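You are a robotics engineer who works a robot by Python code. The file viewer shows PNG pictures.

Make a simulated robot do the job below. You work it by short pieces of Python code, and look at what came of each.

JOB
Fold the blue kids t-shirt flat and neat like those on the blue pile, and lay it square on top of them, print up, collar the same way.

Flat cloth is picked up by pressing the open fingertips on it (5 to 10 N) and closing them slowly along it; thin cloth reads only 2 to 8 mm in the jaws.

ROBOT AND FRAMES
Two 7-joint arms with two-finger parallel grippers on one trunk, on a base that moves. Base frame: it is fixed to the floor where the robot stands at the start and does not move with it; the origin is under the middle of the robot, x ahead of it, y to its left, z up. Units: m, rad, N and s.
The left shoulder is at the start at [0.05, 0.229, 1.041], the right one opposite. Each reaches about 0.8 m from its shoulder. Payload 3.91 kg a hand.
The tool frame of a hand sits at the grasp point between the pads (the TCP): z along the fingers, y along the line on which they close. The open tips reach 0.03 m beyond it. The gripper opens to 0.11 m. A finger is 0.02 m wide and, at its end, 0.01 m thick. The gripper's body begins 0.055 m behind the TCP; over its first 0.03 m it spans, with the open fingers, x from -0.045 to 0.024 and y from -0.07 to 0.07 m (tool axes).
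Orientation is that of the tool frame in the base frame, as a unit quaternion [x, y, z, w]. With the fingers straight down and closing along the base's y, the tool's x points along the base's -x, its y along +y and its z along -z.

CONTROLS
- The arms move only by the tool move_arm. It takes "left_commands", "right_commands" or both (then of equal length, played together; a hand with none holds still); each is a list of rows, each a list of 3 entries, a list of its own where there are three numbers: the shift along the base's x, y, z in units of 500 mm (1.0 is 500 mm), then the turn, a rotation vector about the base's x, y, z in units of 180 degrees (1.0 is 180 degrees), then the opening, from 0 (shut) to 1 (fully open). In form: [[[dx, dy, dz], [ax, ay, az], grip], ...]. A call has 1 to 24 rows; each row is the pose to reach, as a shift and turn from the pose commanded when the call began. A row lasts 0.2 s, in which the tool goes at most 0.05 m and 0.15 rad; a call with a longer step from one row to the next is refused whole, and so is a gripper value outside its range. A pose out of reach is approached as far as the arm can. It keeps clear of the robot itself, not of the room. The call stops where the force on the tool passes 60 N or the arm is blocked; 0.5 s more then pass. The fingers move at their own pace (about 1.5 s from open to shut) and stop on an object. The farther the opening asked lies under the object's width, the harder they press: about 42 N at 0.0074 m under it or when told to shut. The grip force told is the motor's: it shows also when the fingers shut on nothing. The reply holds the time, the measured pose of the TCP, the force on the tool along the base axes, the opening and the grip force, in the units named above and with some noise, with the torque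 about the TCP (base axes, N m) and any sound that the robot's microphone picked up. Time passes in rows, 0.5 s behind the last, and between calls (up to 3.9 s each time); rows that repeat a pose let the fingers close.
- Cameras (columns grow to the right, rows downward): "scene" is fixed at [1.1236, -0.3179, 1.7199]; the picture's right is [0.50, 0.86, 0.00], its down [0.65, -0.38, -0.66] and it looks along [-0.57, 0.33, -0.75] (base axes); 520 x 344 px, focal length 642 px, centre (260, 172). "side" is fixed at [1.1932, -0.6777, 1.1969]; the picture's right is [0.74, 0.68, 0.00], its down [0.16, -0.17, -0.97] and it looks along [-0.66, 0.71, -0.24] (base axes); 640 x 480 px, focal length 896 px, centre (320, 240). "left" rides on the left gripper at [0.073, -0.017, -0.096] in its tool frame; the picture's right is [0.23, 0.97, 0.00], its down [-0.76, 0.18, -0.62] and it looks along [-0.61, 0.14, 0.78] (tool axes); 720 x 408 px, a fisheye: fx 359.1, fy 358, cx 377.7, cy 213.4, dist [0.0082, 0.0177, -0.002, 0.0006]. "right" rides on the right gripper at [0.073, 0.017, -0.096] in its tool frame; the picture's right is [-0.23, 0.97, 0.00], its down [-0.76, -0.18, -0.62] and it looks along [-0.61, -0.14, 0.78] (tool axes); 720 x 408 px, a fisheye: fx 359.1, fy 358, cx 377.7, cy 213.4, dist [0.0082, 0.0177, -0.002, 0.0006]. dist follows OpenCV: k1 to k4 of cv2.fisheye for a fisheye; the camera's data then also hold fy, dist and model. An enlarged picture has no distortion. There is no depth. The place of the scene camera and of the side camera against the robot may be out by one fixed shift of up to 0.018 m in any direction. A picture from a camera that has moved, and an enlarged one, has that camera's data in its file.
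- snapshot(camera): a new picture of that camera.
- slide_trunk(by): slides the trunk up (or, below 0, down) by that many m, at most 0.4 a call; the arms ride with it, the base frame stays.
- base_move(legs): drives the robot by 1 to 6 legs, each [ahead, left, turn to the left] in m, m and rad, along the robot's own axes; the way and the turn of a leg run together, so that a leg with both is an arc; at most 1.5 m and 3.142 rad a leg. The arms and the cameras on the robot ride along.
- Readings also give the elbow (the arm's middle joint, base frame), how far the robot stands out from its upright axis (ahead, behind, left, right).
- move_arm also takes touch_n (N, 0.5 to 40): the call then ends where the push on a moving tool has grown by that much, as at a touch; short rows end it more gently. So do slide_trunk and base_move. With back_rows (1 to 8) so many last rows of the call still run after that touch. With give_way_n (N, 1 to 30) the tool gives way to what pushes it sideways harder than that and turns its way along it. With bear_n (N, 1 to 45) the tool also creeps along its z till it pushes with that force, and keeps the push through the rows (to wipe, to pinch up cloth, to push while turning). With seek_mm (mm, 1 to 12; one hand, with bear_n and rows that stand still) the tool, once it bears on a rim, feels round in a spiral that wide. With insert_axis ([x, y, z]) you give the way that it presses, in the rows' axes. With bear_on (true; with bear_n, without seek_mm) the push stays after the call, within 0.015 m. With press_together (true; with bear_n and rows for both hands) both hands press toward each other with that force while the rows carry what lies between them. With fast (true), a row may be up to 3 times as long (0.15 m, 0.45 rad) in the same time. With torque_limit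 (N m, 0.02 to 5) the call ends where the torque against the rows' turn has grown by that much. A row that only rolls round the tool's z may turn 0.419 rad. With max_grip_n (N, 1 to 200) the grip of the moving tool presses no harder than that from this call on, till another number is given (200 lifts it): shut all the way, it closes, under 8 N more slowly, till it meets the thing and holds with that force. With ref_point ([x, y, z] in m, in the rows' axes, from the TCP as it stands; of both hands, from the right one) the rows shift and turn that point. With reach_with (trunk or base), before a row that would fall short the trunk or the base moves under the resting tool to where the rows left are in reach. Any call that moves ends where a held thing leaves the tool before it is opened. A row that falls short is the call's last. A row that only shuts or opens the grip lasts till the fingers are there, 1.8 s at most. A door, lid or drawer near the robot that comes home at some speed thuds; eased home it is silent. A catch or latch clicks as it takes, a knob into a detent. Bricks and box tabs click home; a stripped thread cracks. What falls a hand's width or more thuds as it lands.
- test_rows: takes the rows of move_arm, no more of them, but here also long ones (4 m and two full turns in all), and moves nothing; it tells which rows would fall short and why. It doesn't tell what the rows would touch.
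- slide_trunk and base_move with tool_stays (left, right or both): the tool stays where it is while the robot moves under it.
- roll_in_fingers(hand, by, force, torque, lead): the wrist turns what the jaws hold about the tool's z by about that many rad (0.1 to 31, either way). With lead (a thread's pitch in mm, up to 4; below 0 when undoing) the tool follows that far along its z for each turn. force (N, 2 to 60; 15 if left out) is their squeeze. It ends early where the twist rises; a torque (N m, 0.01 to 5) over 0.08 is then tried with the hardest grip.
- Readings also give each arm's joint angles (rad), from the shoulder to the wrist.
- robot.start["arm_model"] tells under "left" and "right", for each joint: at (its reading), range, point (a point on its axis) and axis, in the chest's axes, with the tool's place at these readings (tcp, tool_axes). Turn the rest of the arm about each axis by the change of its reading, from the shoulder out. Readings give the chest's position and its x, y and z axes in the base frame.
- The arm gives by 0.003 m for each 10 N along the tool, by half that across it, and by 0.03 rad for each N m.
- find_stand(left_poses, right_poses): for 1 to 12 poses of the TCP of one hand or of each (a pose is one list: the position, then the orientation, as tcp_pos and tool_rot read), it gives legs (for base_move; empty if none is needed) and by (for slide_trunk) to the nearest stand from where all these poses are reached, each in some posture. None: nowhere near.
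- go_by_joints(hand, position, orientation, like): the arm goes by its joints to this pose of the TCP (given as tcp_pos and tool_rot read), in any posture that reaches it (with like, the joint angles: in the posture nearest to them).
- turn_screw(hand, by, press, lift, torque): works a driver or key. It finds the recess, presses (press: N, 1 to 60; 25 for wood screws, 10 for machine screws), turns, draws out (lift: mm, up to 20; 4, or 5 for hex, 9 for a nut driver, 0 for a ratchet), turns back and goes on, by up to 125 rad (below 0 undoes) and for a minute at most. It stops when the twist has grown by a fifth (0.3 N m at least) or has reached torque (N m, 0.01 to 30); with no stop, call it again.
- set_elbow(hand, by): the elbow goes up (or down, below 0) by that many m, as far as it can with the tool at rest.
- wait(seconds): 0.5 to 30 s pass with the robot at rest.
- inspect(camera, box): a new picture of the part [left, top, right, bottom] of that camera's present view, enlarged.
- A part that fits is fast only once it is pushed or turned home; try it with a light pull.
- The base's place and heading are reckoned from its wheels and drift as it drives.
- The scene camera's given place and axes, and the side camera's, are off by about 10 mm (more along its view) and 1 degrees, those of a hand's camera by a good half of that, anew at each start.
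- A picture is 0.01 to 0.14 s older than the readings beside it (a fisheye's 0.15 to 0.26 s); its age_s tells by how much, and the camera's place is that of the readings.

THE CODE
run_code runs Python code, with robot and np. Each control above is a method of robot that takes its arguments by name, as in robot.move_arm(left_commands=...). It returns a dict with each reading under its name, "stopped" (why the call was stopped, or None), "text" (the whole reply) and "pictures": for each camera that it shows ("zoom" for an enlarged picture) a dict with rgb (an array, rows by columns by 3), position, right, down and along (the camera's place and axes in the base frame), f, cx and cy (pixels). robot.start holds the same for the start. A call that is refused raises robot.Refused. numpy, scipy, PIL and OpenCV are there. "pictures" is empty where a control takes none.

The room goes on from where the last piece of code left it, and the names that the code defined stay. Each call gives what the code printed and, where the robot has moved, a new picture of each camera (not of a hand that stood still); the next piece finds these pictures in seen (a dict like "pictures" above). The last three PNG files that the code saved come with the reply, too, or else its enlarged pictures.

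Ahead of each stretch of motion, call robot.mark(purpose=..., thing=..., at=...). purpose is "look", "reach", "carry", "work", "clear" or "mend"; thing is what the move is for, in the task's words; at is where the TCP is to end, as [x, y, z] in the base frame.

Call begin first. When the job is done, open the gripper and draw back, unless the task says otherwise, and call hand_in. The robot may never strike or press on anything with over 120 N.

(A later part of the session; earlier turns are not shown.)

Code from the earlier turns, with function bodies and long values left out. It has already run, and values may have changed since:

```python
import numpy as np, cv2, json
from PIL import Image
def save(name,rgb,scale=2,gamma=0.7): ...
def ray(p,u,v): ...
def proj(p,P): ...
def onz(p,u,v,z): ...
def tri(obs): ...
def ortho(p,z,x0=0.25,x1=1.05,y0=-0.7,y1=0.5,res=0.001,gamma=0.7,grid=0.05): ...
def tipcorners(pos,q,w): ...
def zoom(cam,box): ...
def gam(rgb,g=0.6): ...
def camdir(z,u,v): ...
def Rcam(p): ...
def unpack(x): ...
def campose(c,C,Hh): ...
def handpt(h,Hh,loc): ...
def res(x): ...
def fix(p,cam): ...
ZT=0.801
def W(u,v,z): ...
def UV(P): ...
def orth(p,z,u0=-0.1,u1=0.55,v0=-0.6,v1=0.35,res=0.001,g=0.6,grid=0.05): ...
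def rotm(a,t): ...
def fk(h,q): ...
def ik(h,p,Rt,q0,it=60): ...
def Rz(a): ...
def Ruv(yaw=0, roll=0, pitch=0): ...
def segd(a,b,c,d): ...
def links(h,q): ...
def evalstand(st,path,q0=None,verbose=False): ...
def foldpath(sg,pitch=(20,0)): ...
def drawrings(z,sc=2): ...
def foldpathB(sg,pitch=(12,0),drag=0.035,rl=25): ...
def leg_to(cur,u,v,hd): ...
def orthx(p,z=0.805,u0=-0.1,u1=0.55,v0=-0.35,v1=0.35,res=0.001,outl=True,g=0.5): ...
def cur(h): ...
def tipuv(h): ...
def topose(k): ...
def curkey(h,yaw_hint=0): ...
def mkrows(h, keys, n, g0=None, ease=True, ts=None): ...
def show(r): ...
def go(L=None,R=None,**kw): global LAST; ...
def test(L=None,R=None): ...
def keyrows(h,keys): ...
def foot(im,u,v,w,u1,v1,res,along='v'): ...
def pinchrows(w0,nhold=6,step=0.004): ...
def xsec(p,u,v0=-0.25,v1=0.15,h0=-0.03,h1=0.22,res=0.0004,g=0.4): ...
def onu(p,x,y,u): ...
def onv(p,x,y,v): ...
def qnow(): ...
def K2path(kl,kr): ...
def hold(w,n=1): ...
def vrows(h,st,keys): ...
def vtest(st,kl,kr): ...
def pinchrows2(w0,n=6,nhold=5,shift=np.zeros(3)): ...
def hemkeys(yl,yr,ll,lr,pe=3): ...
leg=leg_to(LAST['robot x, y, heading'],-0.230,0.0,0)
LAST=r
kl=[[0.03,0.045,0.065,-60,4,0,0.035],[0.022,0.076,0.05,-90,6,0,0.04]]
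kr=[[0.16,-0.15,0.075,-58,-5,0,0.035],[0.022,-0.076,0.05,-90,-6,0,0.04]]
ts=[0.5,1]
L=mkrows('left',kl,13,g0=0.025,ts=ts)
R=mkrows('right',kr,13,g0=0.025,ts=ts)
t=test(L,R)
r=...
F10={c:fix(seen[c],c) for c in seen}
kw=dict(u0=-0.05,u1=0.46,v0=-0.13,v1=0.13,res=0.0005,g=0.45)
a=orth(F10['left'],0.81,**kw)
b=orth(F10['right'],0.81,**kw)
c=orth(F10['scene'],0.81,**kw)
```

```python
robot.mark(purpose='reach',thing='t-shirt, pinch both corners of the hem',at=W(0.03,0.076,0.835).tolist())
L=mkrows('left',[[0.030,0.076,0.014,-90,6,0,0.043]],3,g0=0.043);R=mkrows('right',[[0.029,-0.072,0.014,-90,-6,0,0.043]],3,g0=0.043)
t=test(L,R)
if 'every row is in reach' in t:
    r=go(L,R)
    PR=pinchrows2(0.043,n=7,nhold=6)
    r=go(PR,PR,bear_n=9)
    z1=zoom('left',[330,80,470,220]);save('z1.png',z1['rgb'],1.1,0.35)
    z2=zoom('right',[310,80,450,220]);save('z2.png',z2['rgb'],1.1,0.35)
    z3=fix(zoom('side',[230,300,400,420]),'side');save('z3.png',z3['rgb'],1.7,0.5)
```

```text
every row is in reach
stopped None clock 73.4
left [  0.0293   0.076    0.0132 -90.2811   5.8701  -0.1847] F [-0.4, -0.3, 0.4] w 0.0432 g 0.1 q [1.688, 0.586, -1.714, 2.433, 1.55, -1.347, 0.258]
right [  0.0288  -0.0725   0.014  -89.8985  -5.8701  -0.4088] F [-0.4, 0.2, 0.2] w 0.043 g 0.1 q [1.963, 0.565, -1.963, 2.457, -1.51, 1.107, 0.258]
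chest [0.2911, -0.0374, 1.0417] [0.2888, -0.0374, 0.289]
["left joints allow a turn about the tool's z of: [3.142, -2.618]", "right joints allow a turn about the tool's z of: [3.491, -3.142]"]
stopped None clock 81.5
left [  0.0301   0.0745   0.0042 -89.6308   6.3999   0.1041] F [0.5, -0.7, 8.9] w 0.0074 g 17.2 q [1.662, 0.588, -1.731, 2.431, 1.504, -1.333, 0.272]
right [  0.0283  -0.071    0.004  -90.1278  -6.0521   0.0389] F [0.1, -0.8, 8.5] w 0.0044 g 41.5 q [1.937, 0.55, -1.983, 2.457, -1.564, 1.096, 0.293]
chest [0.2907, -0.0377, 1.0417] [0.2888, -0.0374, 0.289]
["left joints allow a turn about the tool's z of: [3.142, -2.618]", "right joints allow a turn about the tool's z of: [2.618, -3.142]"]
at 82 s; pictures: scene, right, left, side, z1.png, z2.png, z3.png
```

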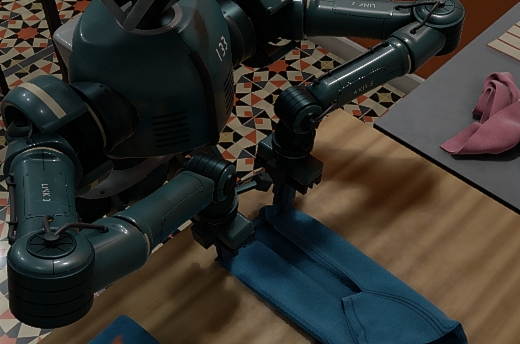

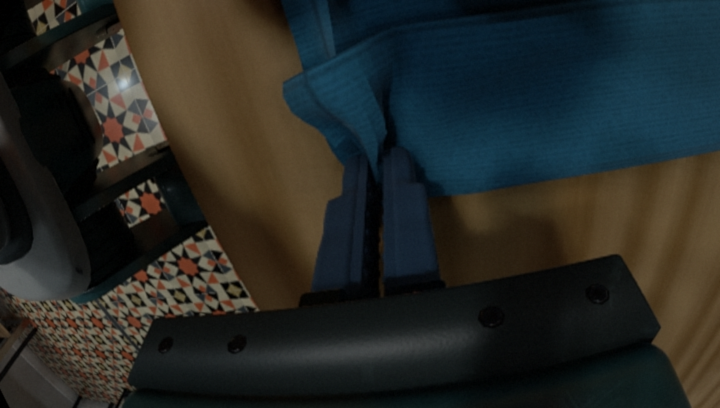

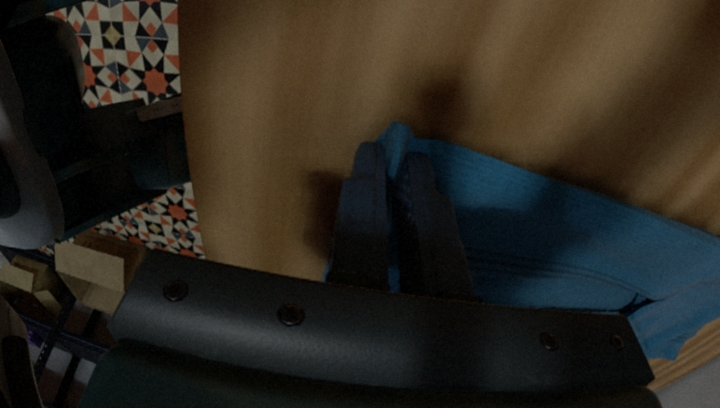

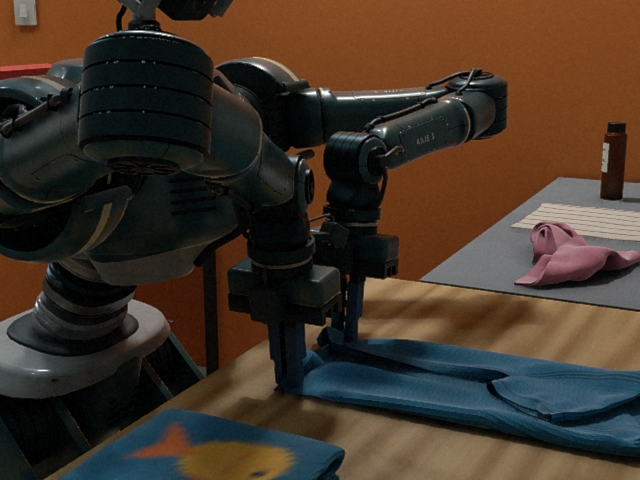

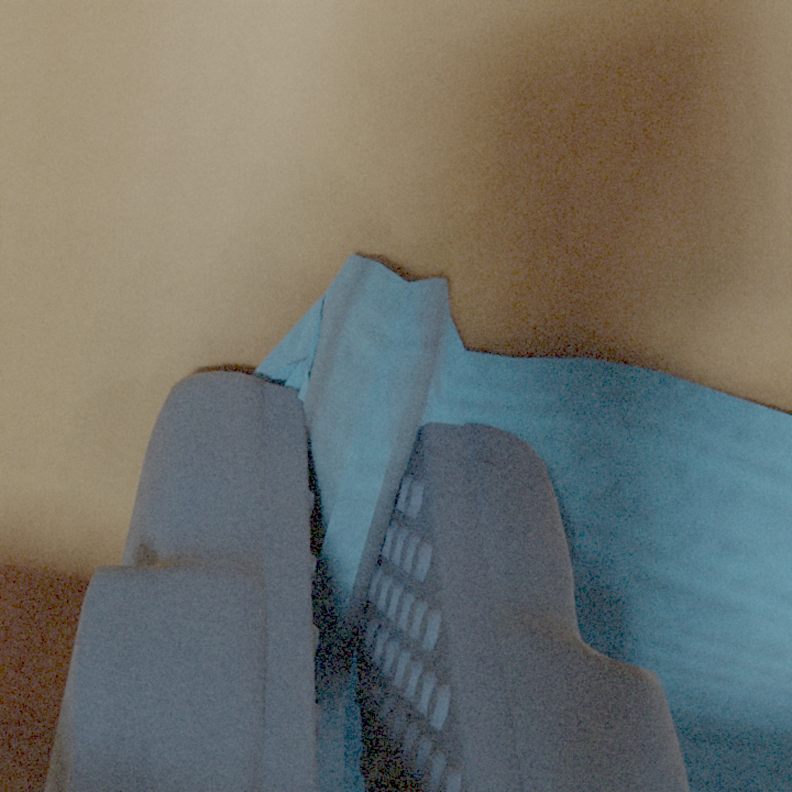

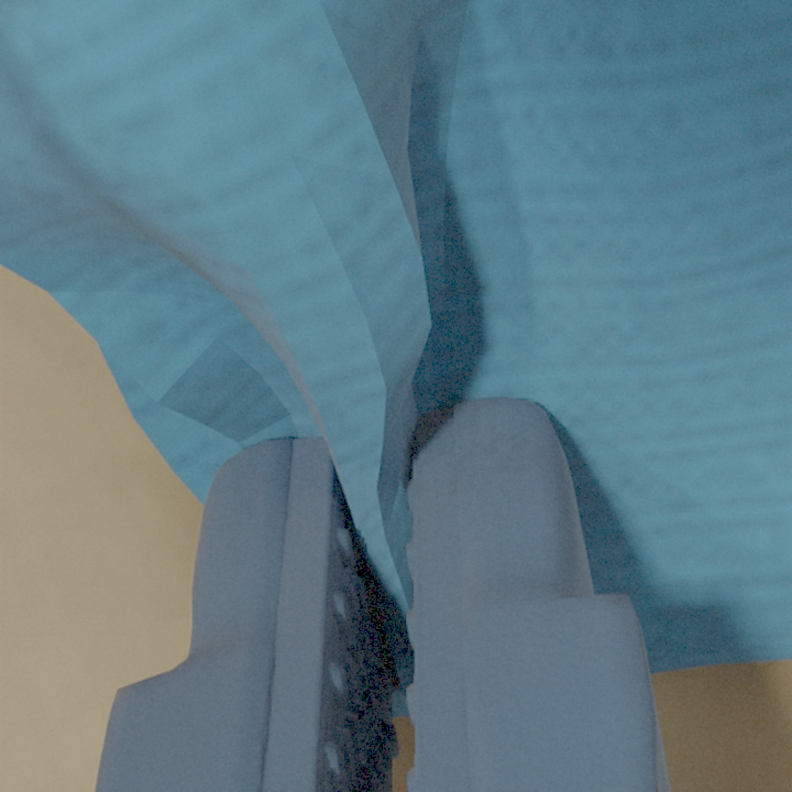

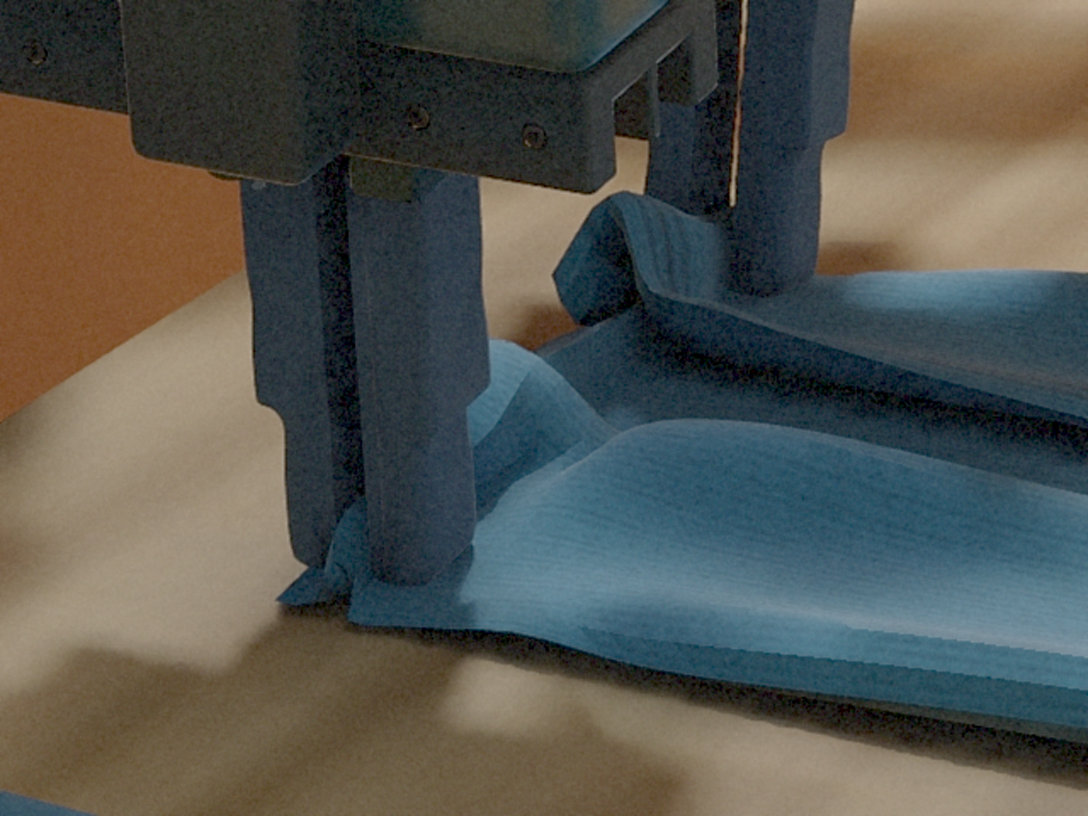

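```python
P=[(0.058,0.075),(0.125,0.14),(0.215,0.168)]
kl=[[u+0.001,0.075,h,-90,6,0,0] for u,h in P];kr=[[u-0.001,-0.072,h,-90,-6,0,0] for u,h in P]
ts=[0.3,0.65,1]
L=mkrows('left',kl,14,ts=ts);R=mkrows('right',kr,14,ts=ts)
t=test(L,R)
if 'every row is in reach' in t:
    robot.mark(purpose='work',thing='fold the t-shirt in half, hem to collar',at=W(0.397,0.075,0.863).tolist())
    r=go(L,R)
    z3=fix(zoom('side',[380,190,640,480]),'side');save('z3.png',z3['rgb'],1.8,0.5)
```

```text
every row is in reach
stopped None clock 84.8
left [  0.2156   0.075    0.1643 -90.1313   5.5714   0.0292] F [-0.2, -0.5, -0.1] w 0.0072 g 17.2 q [1.859, 0.485, -1.492, 1.656, 1.883, -1.665, -0.372]
right [  0.2146  -0.072    0.1649 -89.8086  -5.8896  -0.0003] F [-0.7, 0.5, -0.2] w 0.0044 g 41.6 q [2.065, 0.524, -1.759, 1.691, -1.098, 1.497, -0.433]
chest [0.2911, -0.0375, 1.0416] [0.2887, -0.0374, 0.289]
["left joints allow a turn about the tool's z of: [2.618, -3.84]", "right joints allow a turn about the tool's z of: [3.84, -2.618]"]
at 85 s; pictures: scene, right, left, side, z3.png
```

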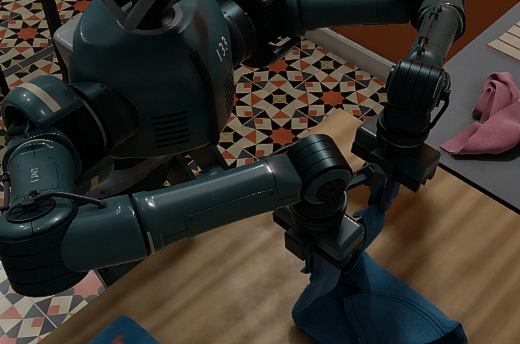

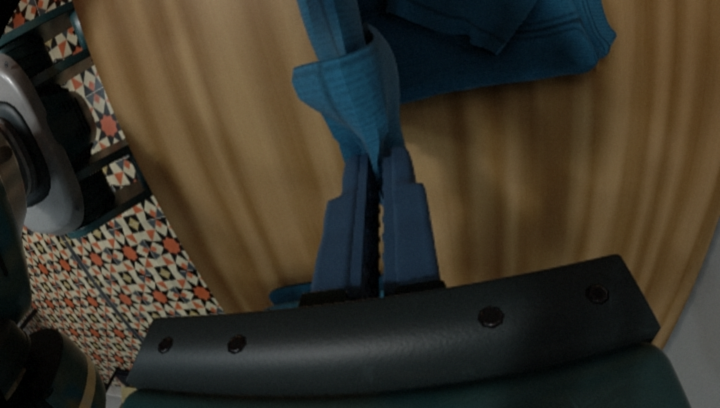

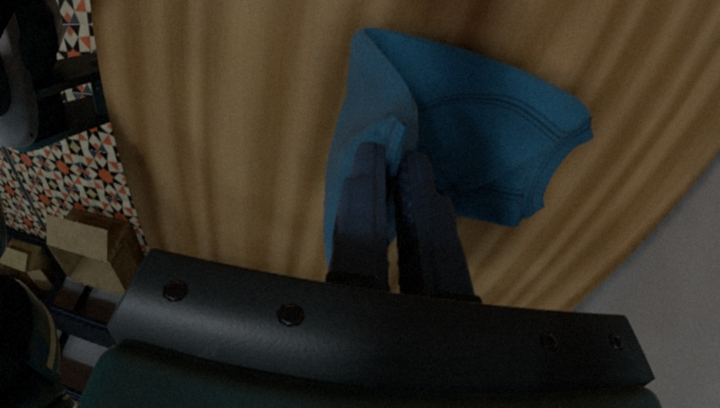

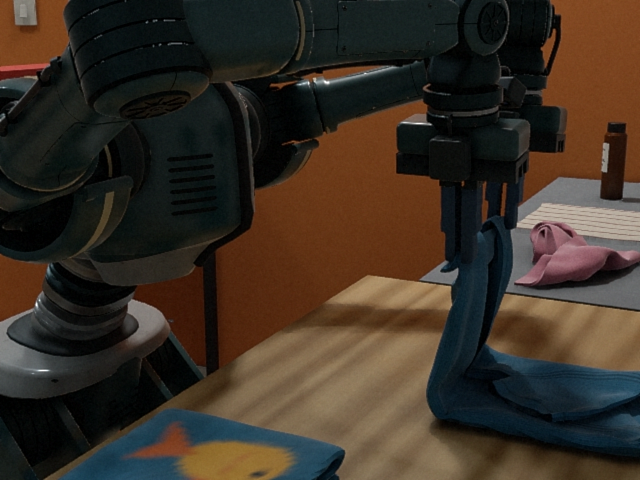

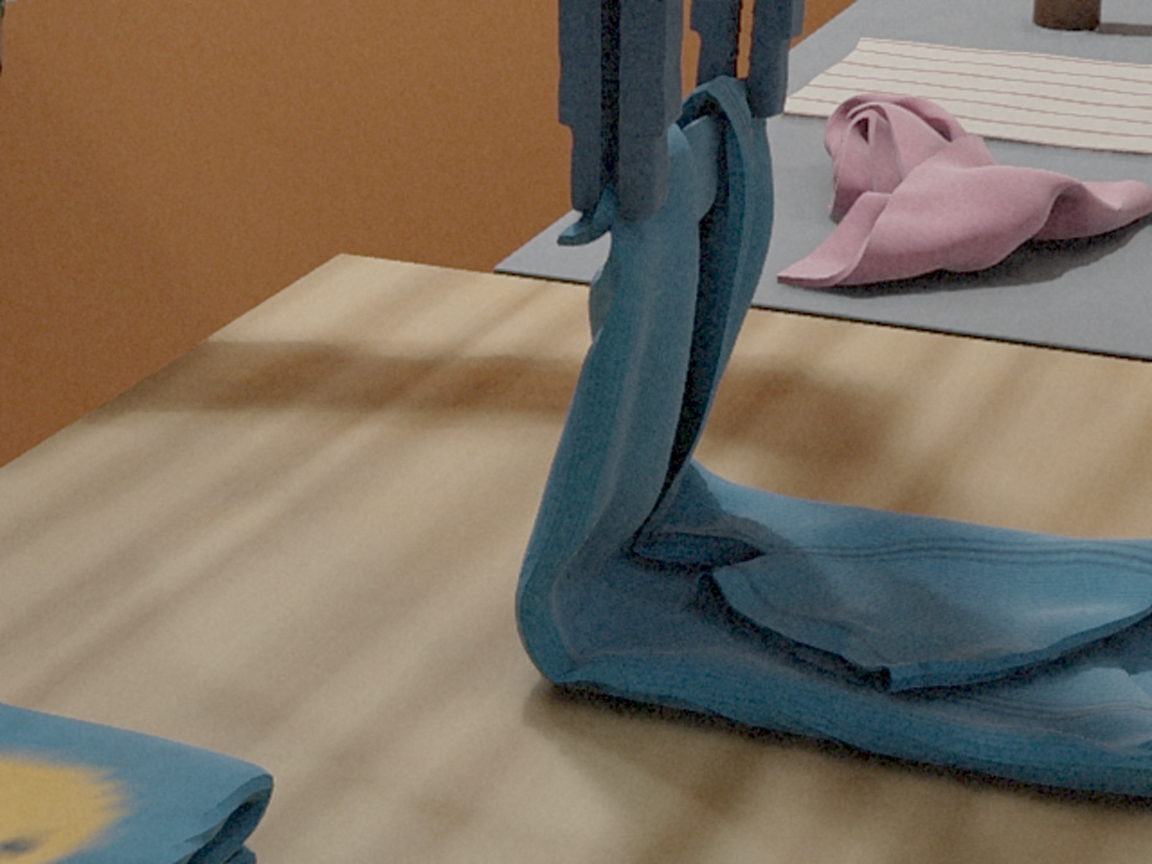

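```python
F11={c:fix(seen[c],c) for c in seen}
kw=dict(u0=0.1,u1=0.48,v0=-0.13,v1=0.13,res=0.0005,g=0.45)
Image.fromarray(np.hstack([orth(F11[c],0.808,**kw) for c in ('left','right','scene')])).save('o1.png')
print(onv(z3,518/1.8,610/1.8,-0.09),onv(z3,555/1.8,683/1.8,-0.09),onv(z3,610/1.8,235/1.8,-0.085))
```

```text
[ 0.1956 -0.09    0.0316] [ 0.209  -0.09    0.0087] [ 0.22   -0.085   0.1602]
at 85 s; pictures: o1.png
```

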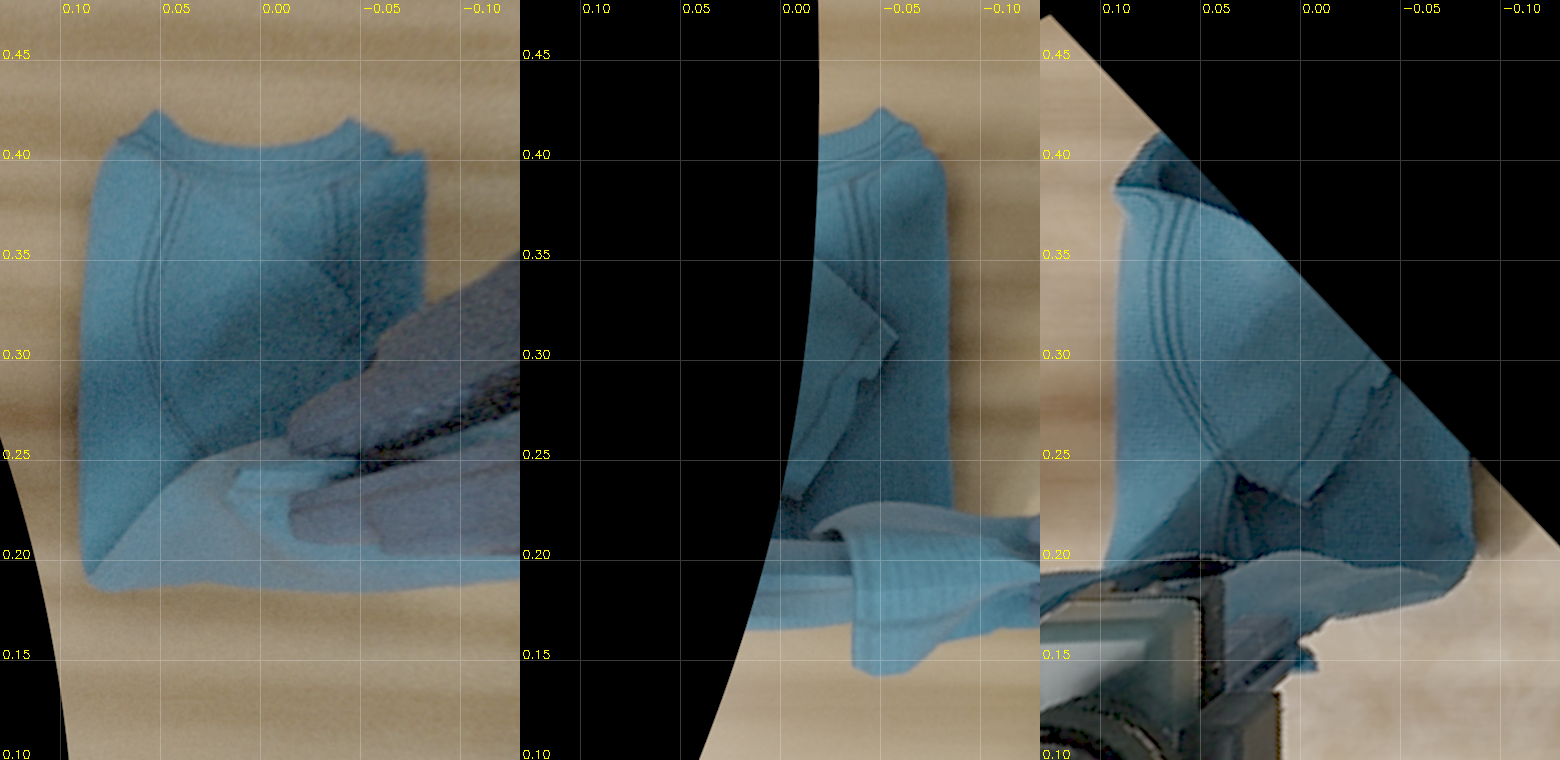

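```python
P=[(0.30,0.143),(0.365,0.085),(0.393,0.031)]
kl=[[u+0.001,0.076,h,-90,6,0,0] for u,h in P];kr=[[u-0.001,-0.071,h,-90,-6,0,0] for u,h in P]
ts=[0.36,0.73,1]
L=mkrows('left',kl,14,ts=ts);R=mkrows('right',kr,14,ts=ts)
t=test(L,R)
if 'every row is in reach' in t:
    r=go(L,R)
    z3=fix(zoom('side',[380,290,640,480]),'side');save('z3.png',z3['rgb'],1.8,0.5)
    kw=dict(u0=0.15,u1=0.5,v0=-0.13,v1=0.13,res=0.0005,g=0.45)
    Image.fromarray(np.hstack([orth(fix(r['pictures'][c],c),0.812,**kw) for c in ('left','right','scene')])).save('o1.png')
```

```text
every row is in reach
stopped None clock 88.3
left [  0.3935   0.0759   0.0309 -90.2696   6.1676  -0.3907] F [-0.6, -1.1, 0.6] w 0.0072 g 17.1 q [1.6, 0.084, -1.613, 0.66, 1.716, -1.518, -1.014]
right [  0.3912  -0.071    0.0308 -90.141   -6.0061  -0.2128] F [-0.6, 0.3, -0.1] w 0.0044 g 42.1 q [1.682, 0.147, -1.827, 0.761, -1.232, 1.431, -0.976]
chest [0.2911, -0.0375, 1.0413] [0.2888, -0.0374, 0.289]
["left joints allow a turn about the tool's z of: [1.92, -4.014]", "right joints allow a turn about the tool's z of: [4.014, -1.92]"]
Traceback (most recent call last):
  File "code56", line 11, in <module>
    Image.fromarray(np.hstack([orth(fix(r['pictures'][c],c),0.812,**kw) for c in ('left','right','scene')])).save('o1.png')
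                                        ~~~~~~~~~~~~~^^^
KeyError: 'left'
at 88 s; pictures: scene, right, left, side, z3.png
```

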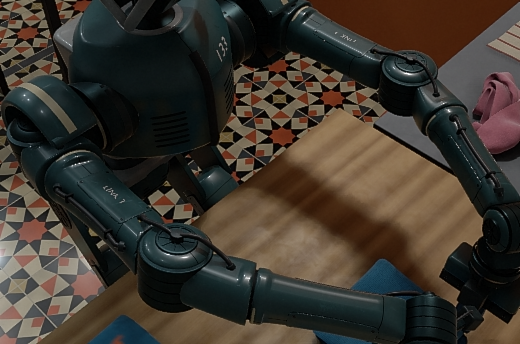

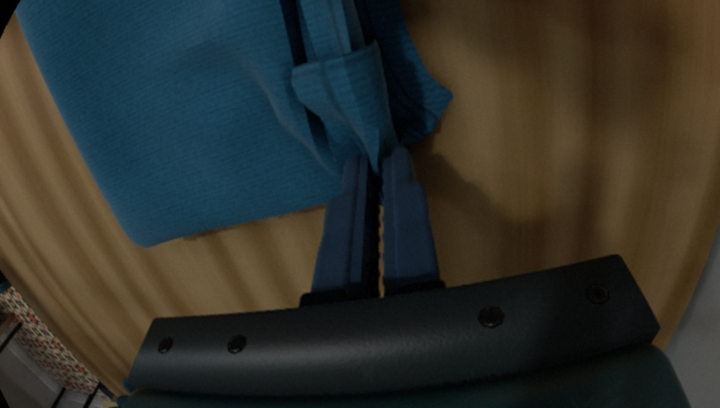

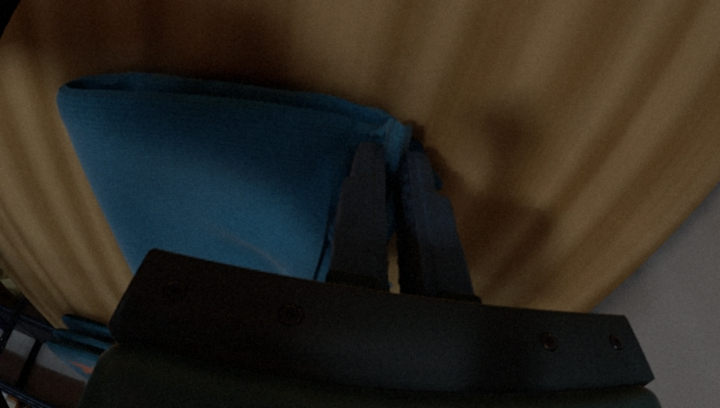

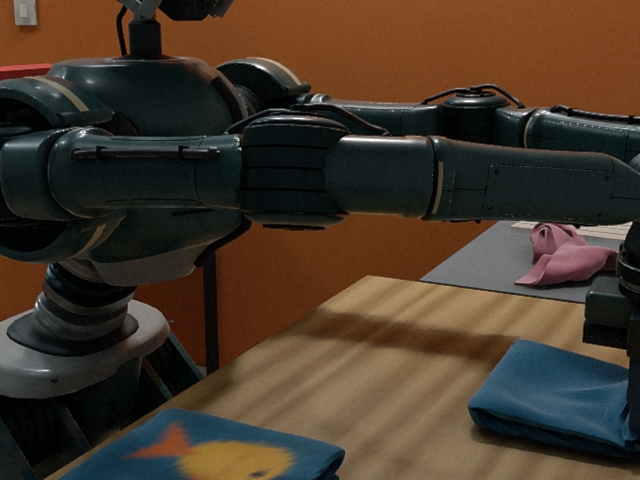

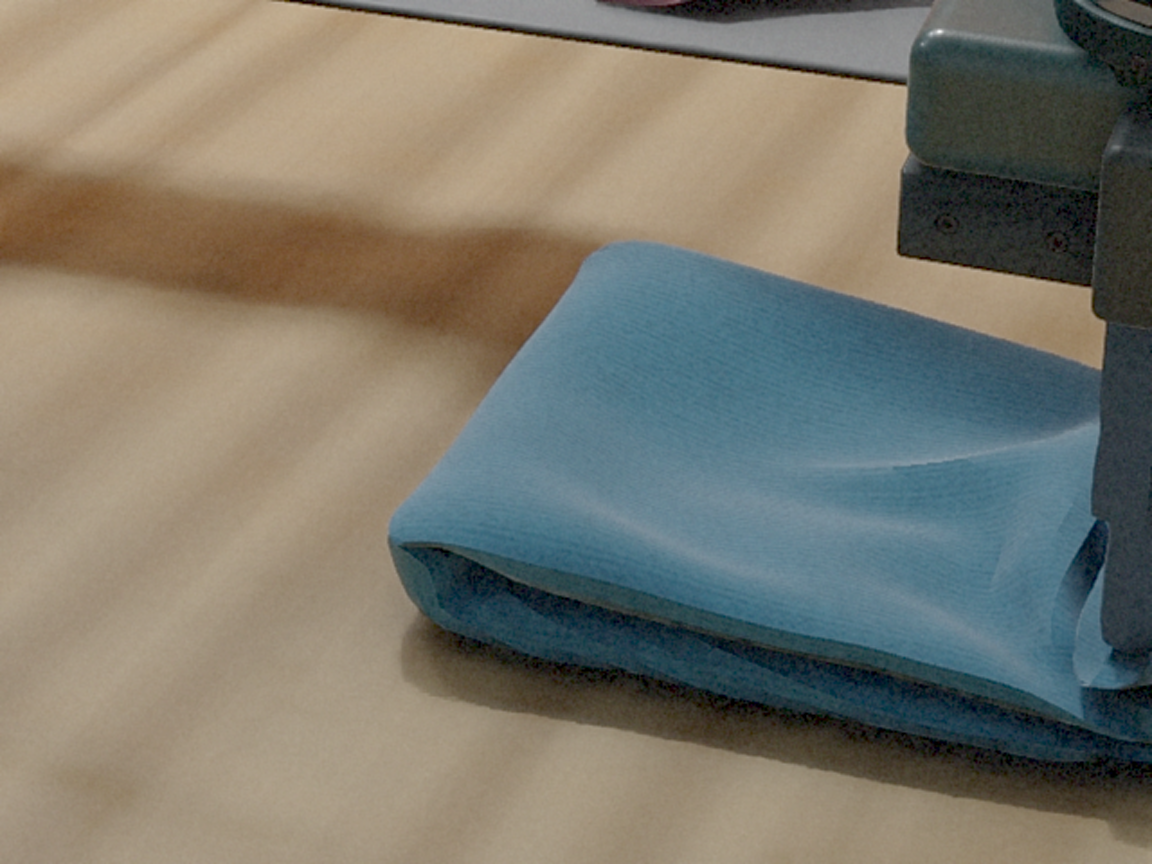

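```python
F12={c:fix(seen[c],c) for c in seen}
kw=dict(u0=0.15,u1=0.5,v0=-0.13,v1=0.13,res=0.0005,g=0.45)
Image.fromarray(np.hstack([orth(F12['left'],0.825,**kw),orth(F12['right'],0.825,**kw),orth(F12['right'],0.806,**kw)])).save('o1.png')
print(onv(z3,388/1.8,535/1.8,-0.088),onv(z3,450/1.8,530/1.8,-0.075),onv(z3,630/1.8,240/1.8,0.085),onv(z3,435/1.8,625/1.8,-0.088))
z2=zoom('right',[230,0,470,240]);save('z2.png',z2['rgb'],1.4,0.4)
z1=zoom('left',[280,70,470,280]);save('z1.png',z1['rgb'],1.2,0.35)
```

```text
[ 0.2356 -0.088   0.0274] [ 0.2455 -0.075   0.0253] [0.2432 0.085  0.038 ] [ 0.2468 -0.088   0.0088]
at 88 s; pictures: o1.png, z2.png, z1.png
```

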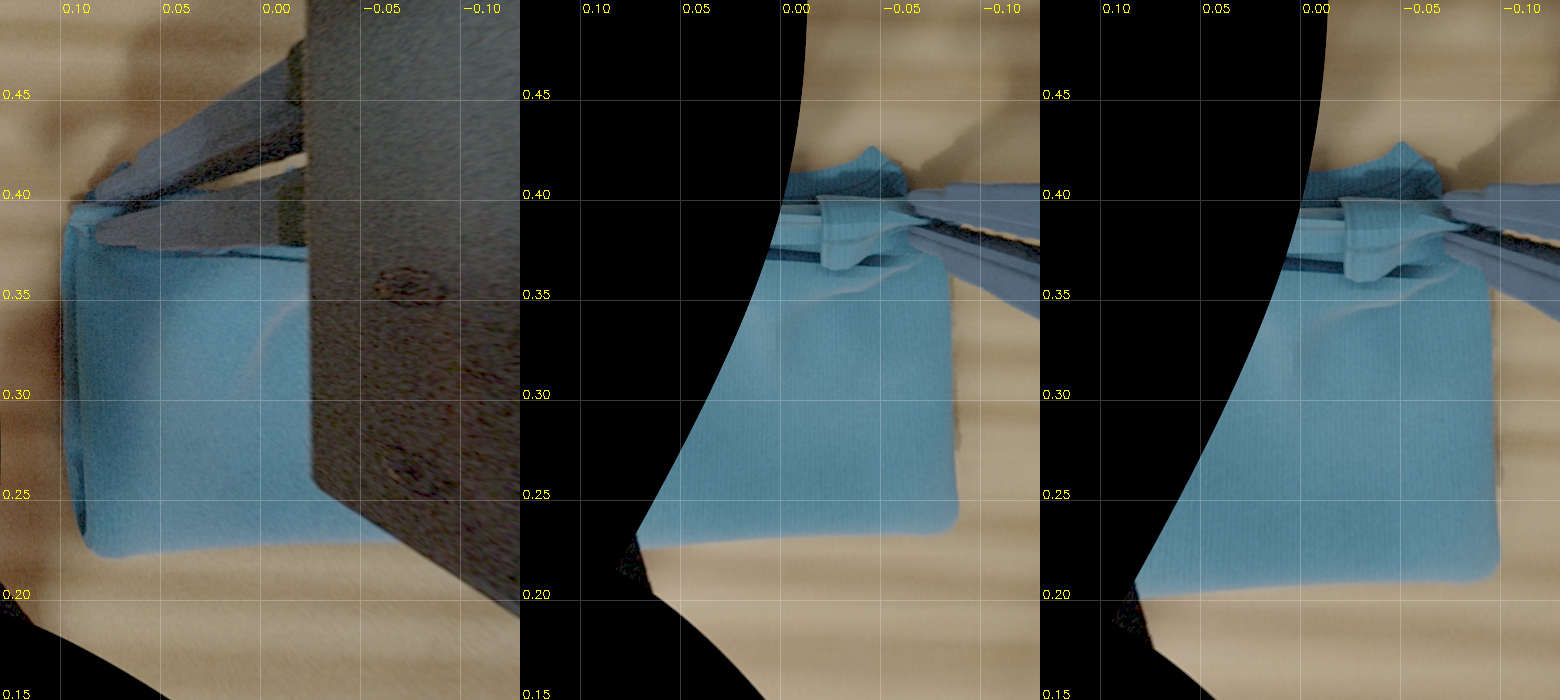

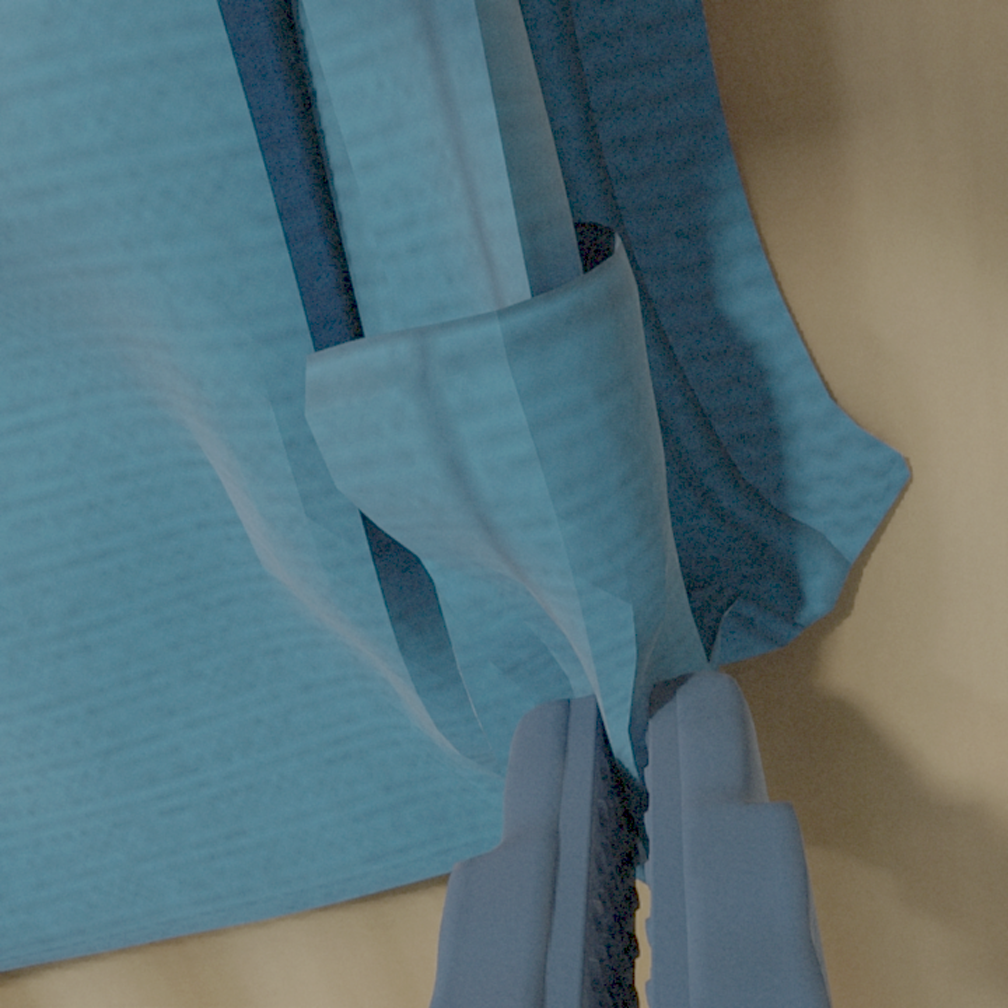

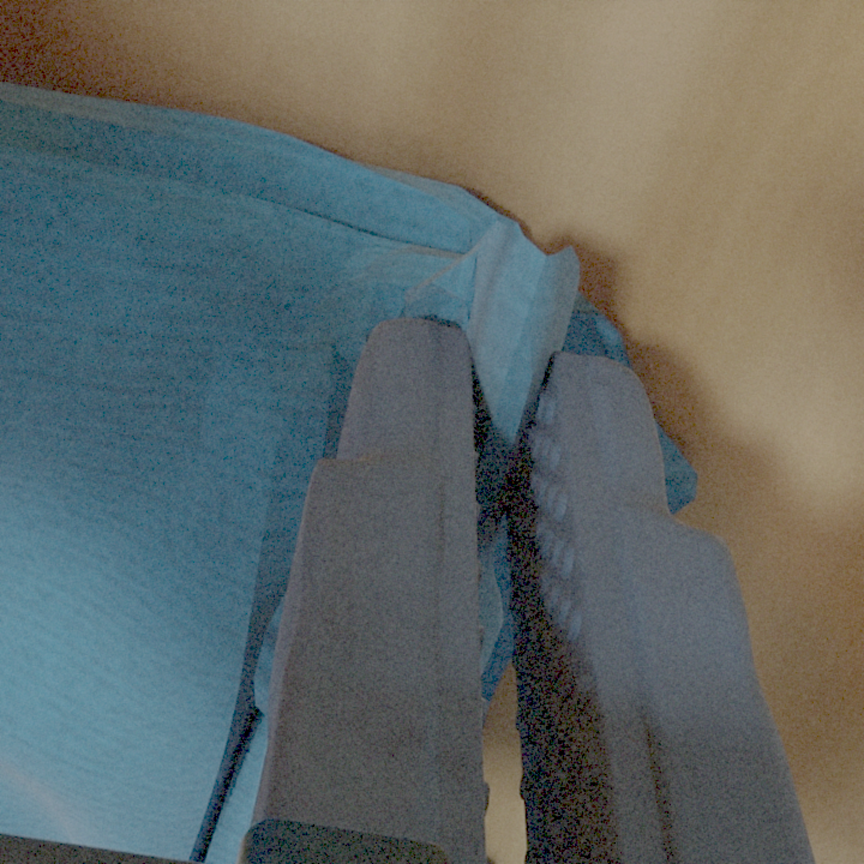

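```python
kl=[[0.397,0.080,0.062,-90,6,0,0.03],[0.35,0.082,0.115,-90,6,0,0.045]]
kr=[[0.395,-0.075,0.062,-90,-6,0,0.03],[0.35,-0.077,0.115,-90,-6,0,0.045]]
ts=[0.4,1]
L=hold(0.022)+mkrows('left',kl,8,g0=0.022,ts=ts);R=hold(0.02)+mkrows('right',kr,8,g0=0.02,ts=ts)
t=test(L,R)
if 'every row is in reach' in t:
    robot.mark(purpose='clear',thing='t-shirt, hem',at=topose(kl[-1])[0].tolist())
    r=go(L,R)
    z1=fix(zoom('left',[220,0,520,240]),'left');save('z1.png',z1['rgb'],1.4,0.4)
    z2=fix(zoom('right',[280,0,520,200]),'right');save('z2.png',z2['rgb'],1.4,0.4)
```

```text
every row is in reach
stopped None clock 91.1
left [  0.3498   0.0824   0.1154 -89.7382   5.8683   0.4169] F [-0.2, -0.3, 0.0] w 0.0452 g 0.0 q [1.754, 0.257, -1.585, 1.025, 1.775, -1.614, -0.798]
right [  0.3497  -0.0776   0.1151 -90.1898  -5.8738   0.1801] F [-0.5, -0.2, -0.2] w 0.0458 g 0.1 q [1.871, 0.288, -1.815, 1.063, -1.171, 1.506, -0.819]
chest [0.2911, -0.0375, 1.0414] [0.2888, -0.0374, 0.289]
["left joints allow a turn about the tool's z of: [2.094, -3.84]", "right joints allow a turn about the tool's z of: [4.014, -2.094]"]
at 91 s; pictures: scene, right, left, side, z1.png, z2.png
```

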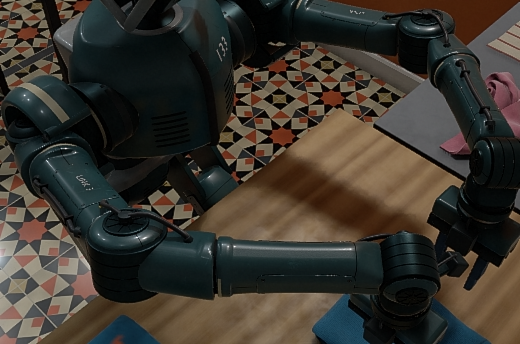

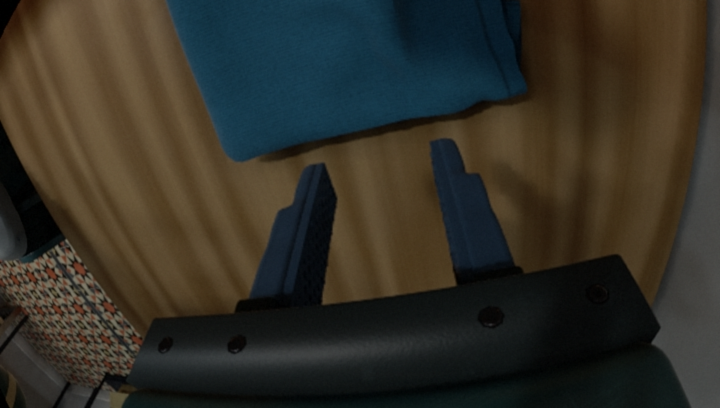

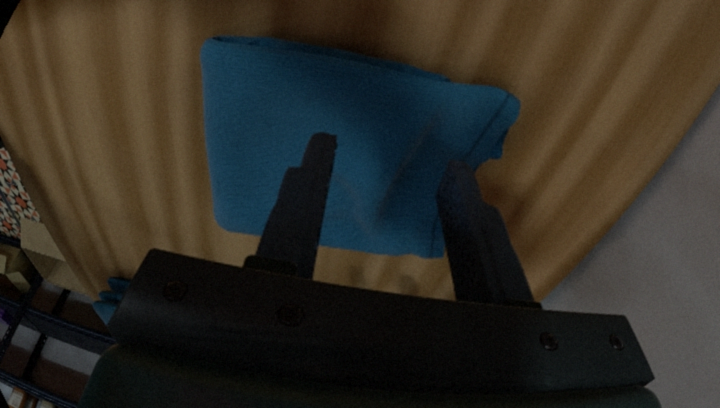

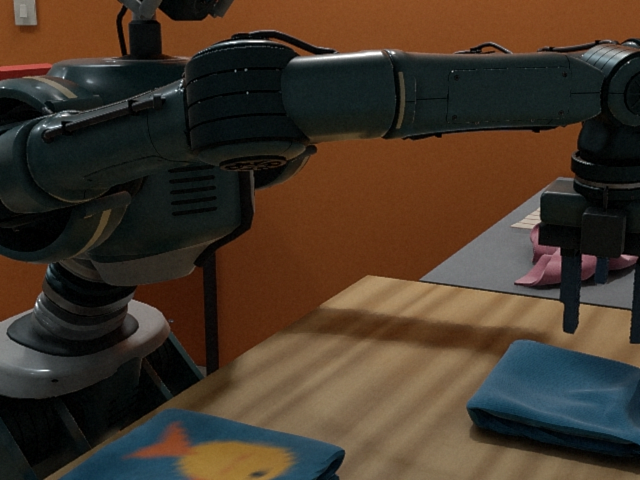

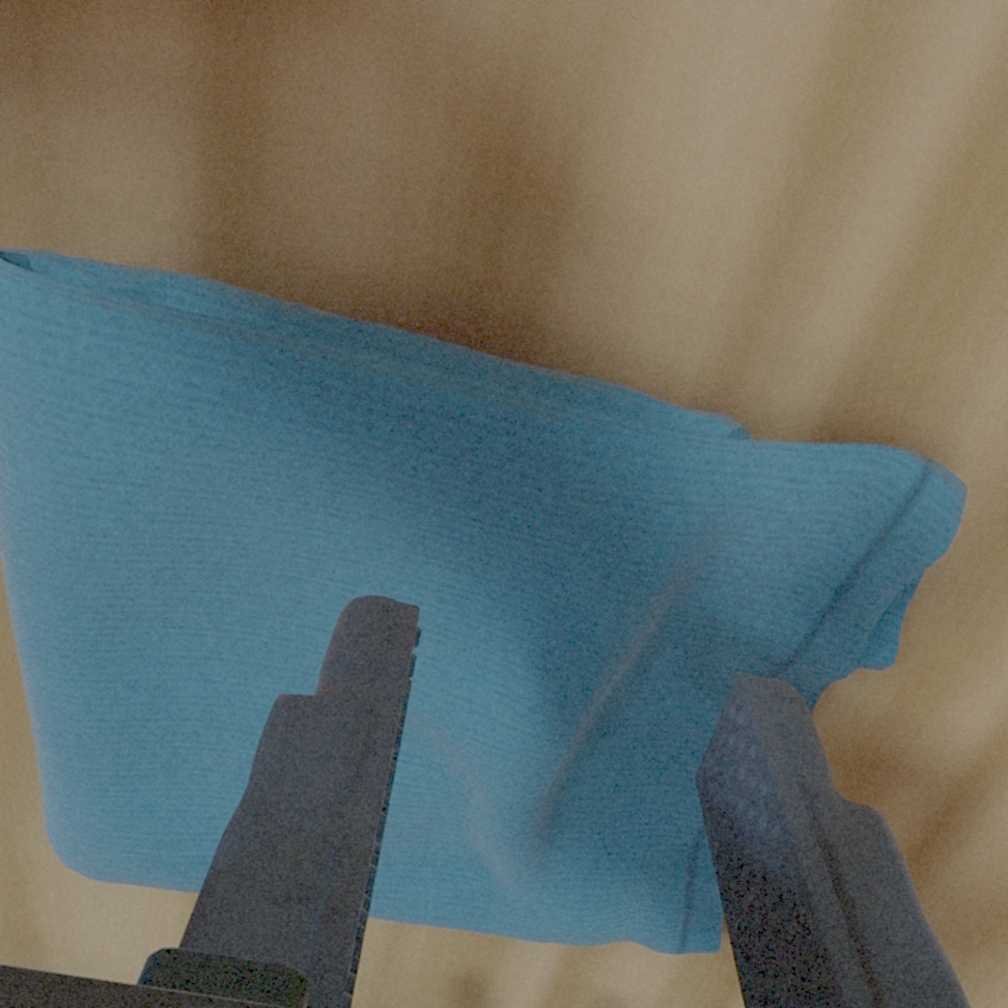

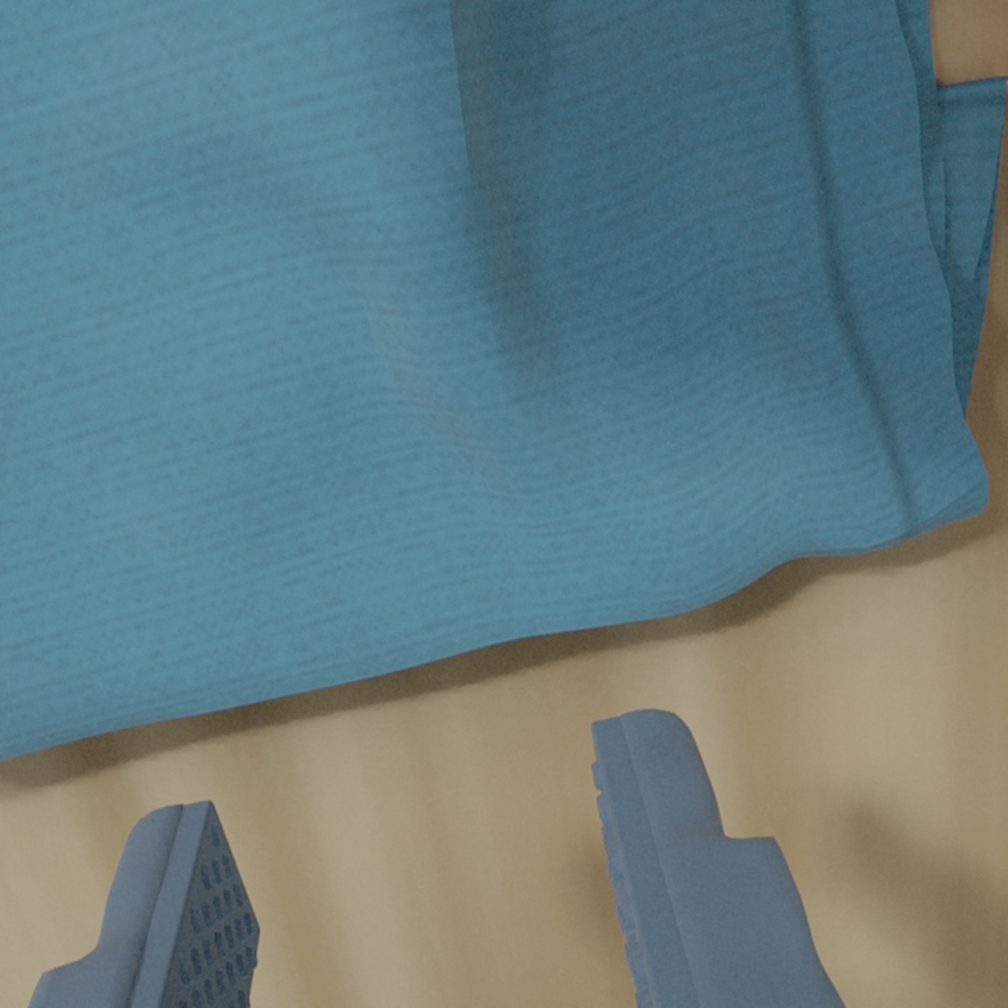

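```python
F13={c:fix(seen[c],c) for c in seen}
kw=dict(u0=0.15,u1=0.52,v0=-0.13,v1=0.13,res=0.0005,g=0.45)
Image.fromarray(np.hstack([orth(F13['left'],0.826,**kw),orth(F13['right'],0.826,**kw),orth(F13['scene'],0.826,**kw)])).save('o1.png')
z3=fix(zoom('side',[440,310,640,480]),'side');save('z3.png',z3['rgb'],1.8,0.5)
for nm,o in (('spineR',[(F13['left'],218,228),(F13['right'],236,160)]),('hemR',[(F13['left'],443,256),(F13['right'],526,95)])):
    X,e=tri(o);print(nm,UV(X)-[0,0,ZT],e)
```

```text
spineR [ 0.2326 -0.0883  0.0205] [0.0036, 0.0036]
hemR [ 0.4506 -0.0886  0.0076] [0.0012, 0.0012]
at 91 s; pictures: o1.png, z3.png
```

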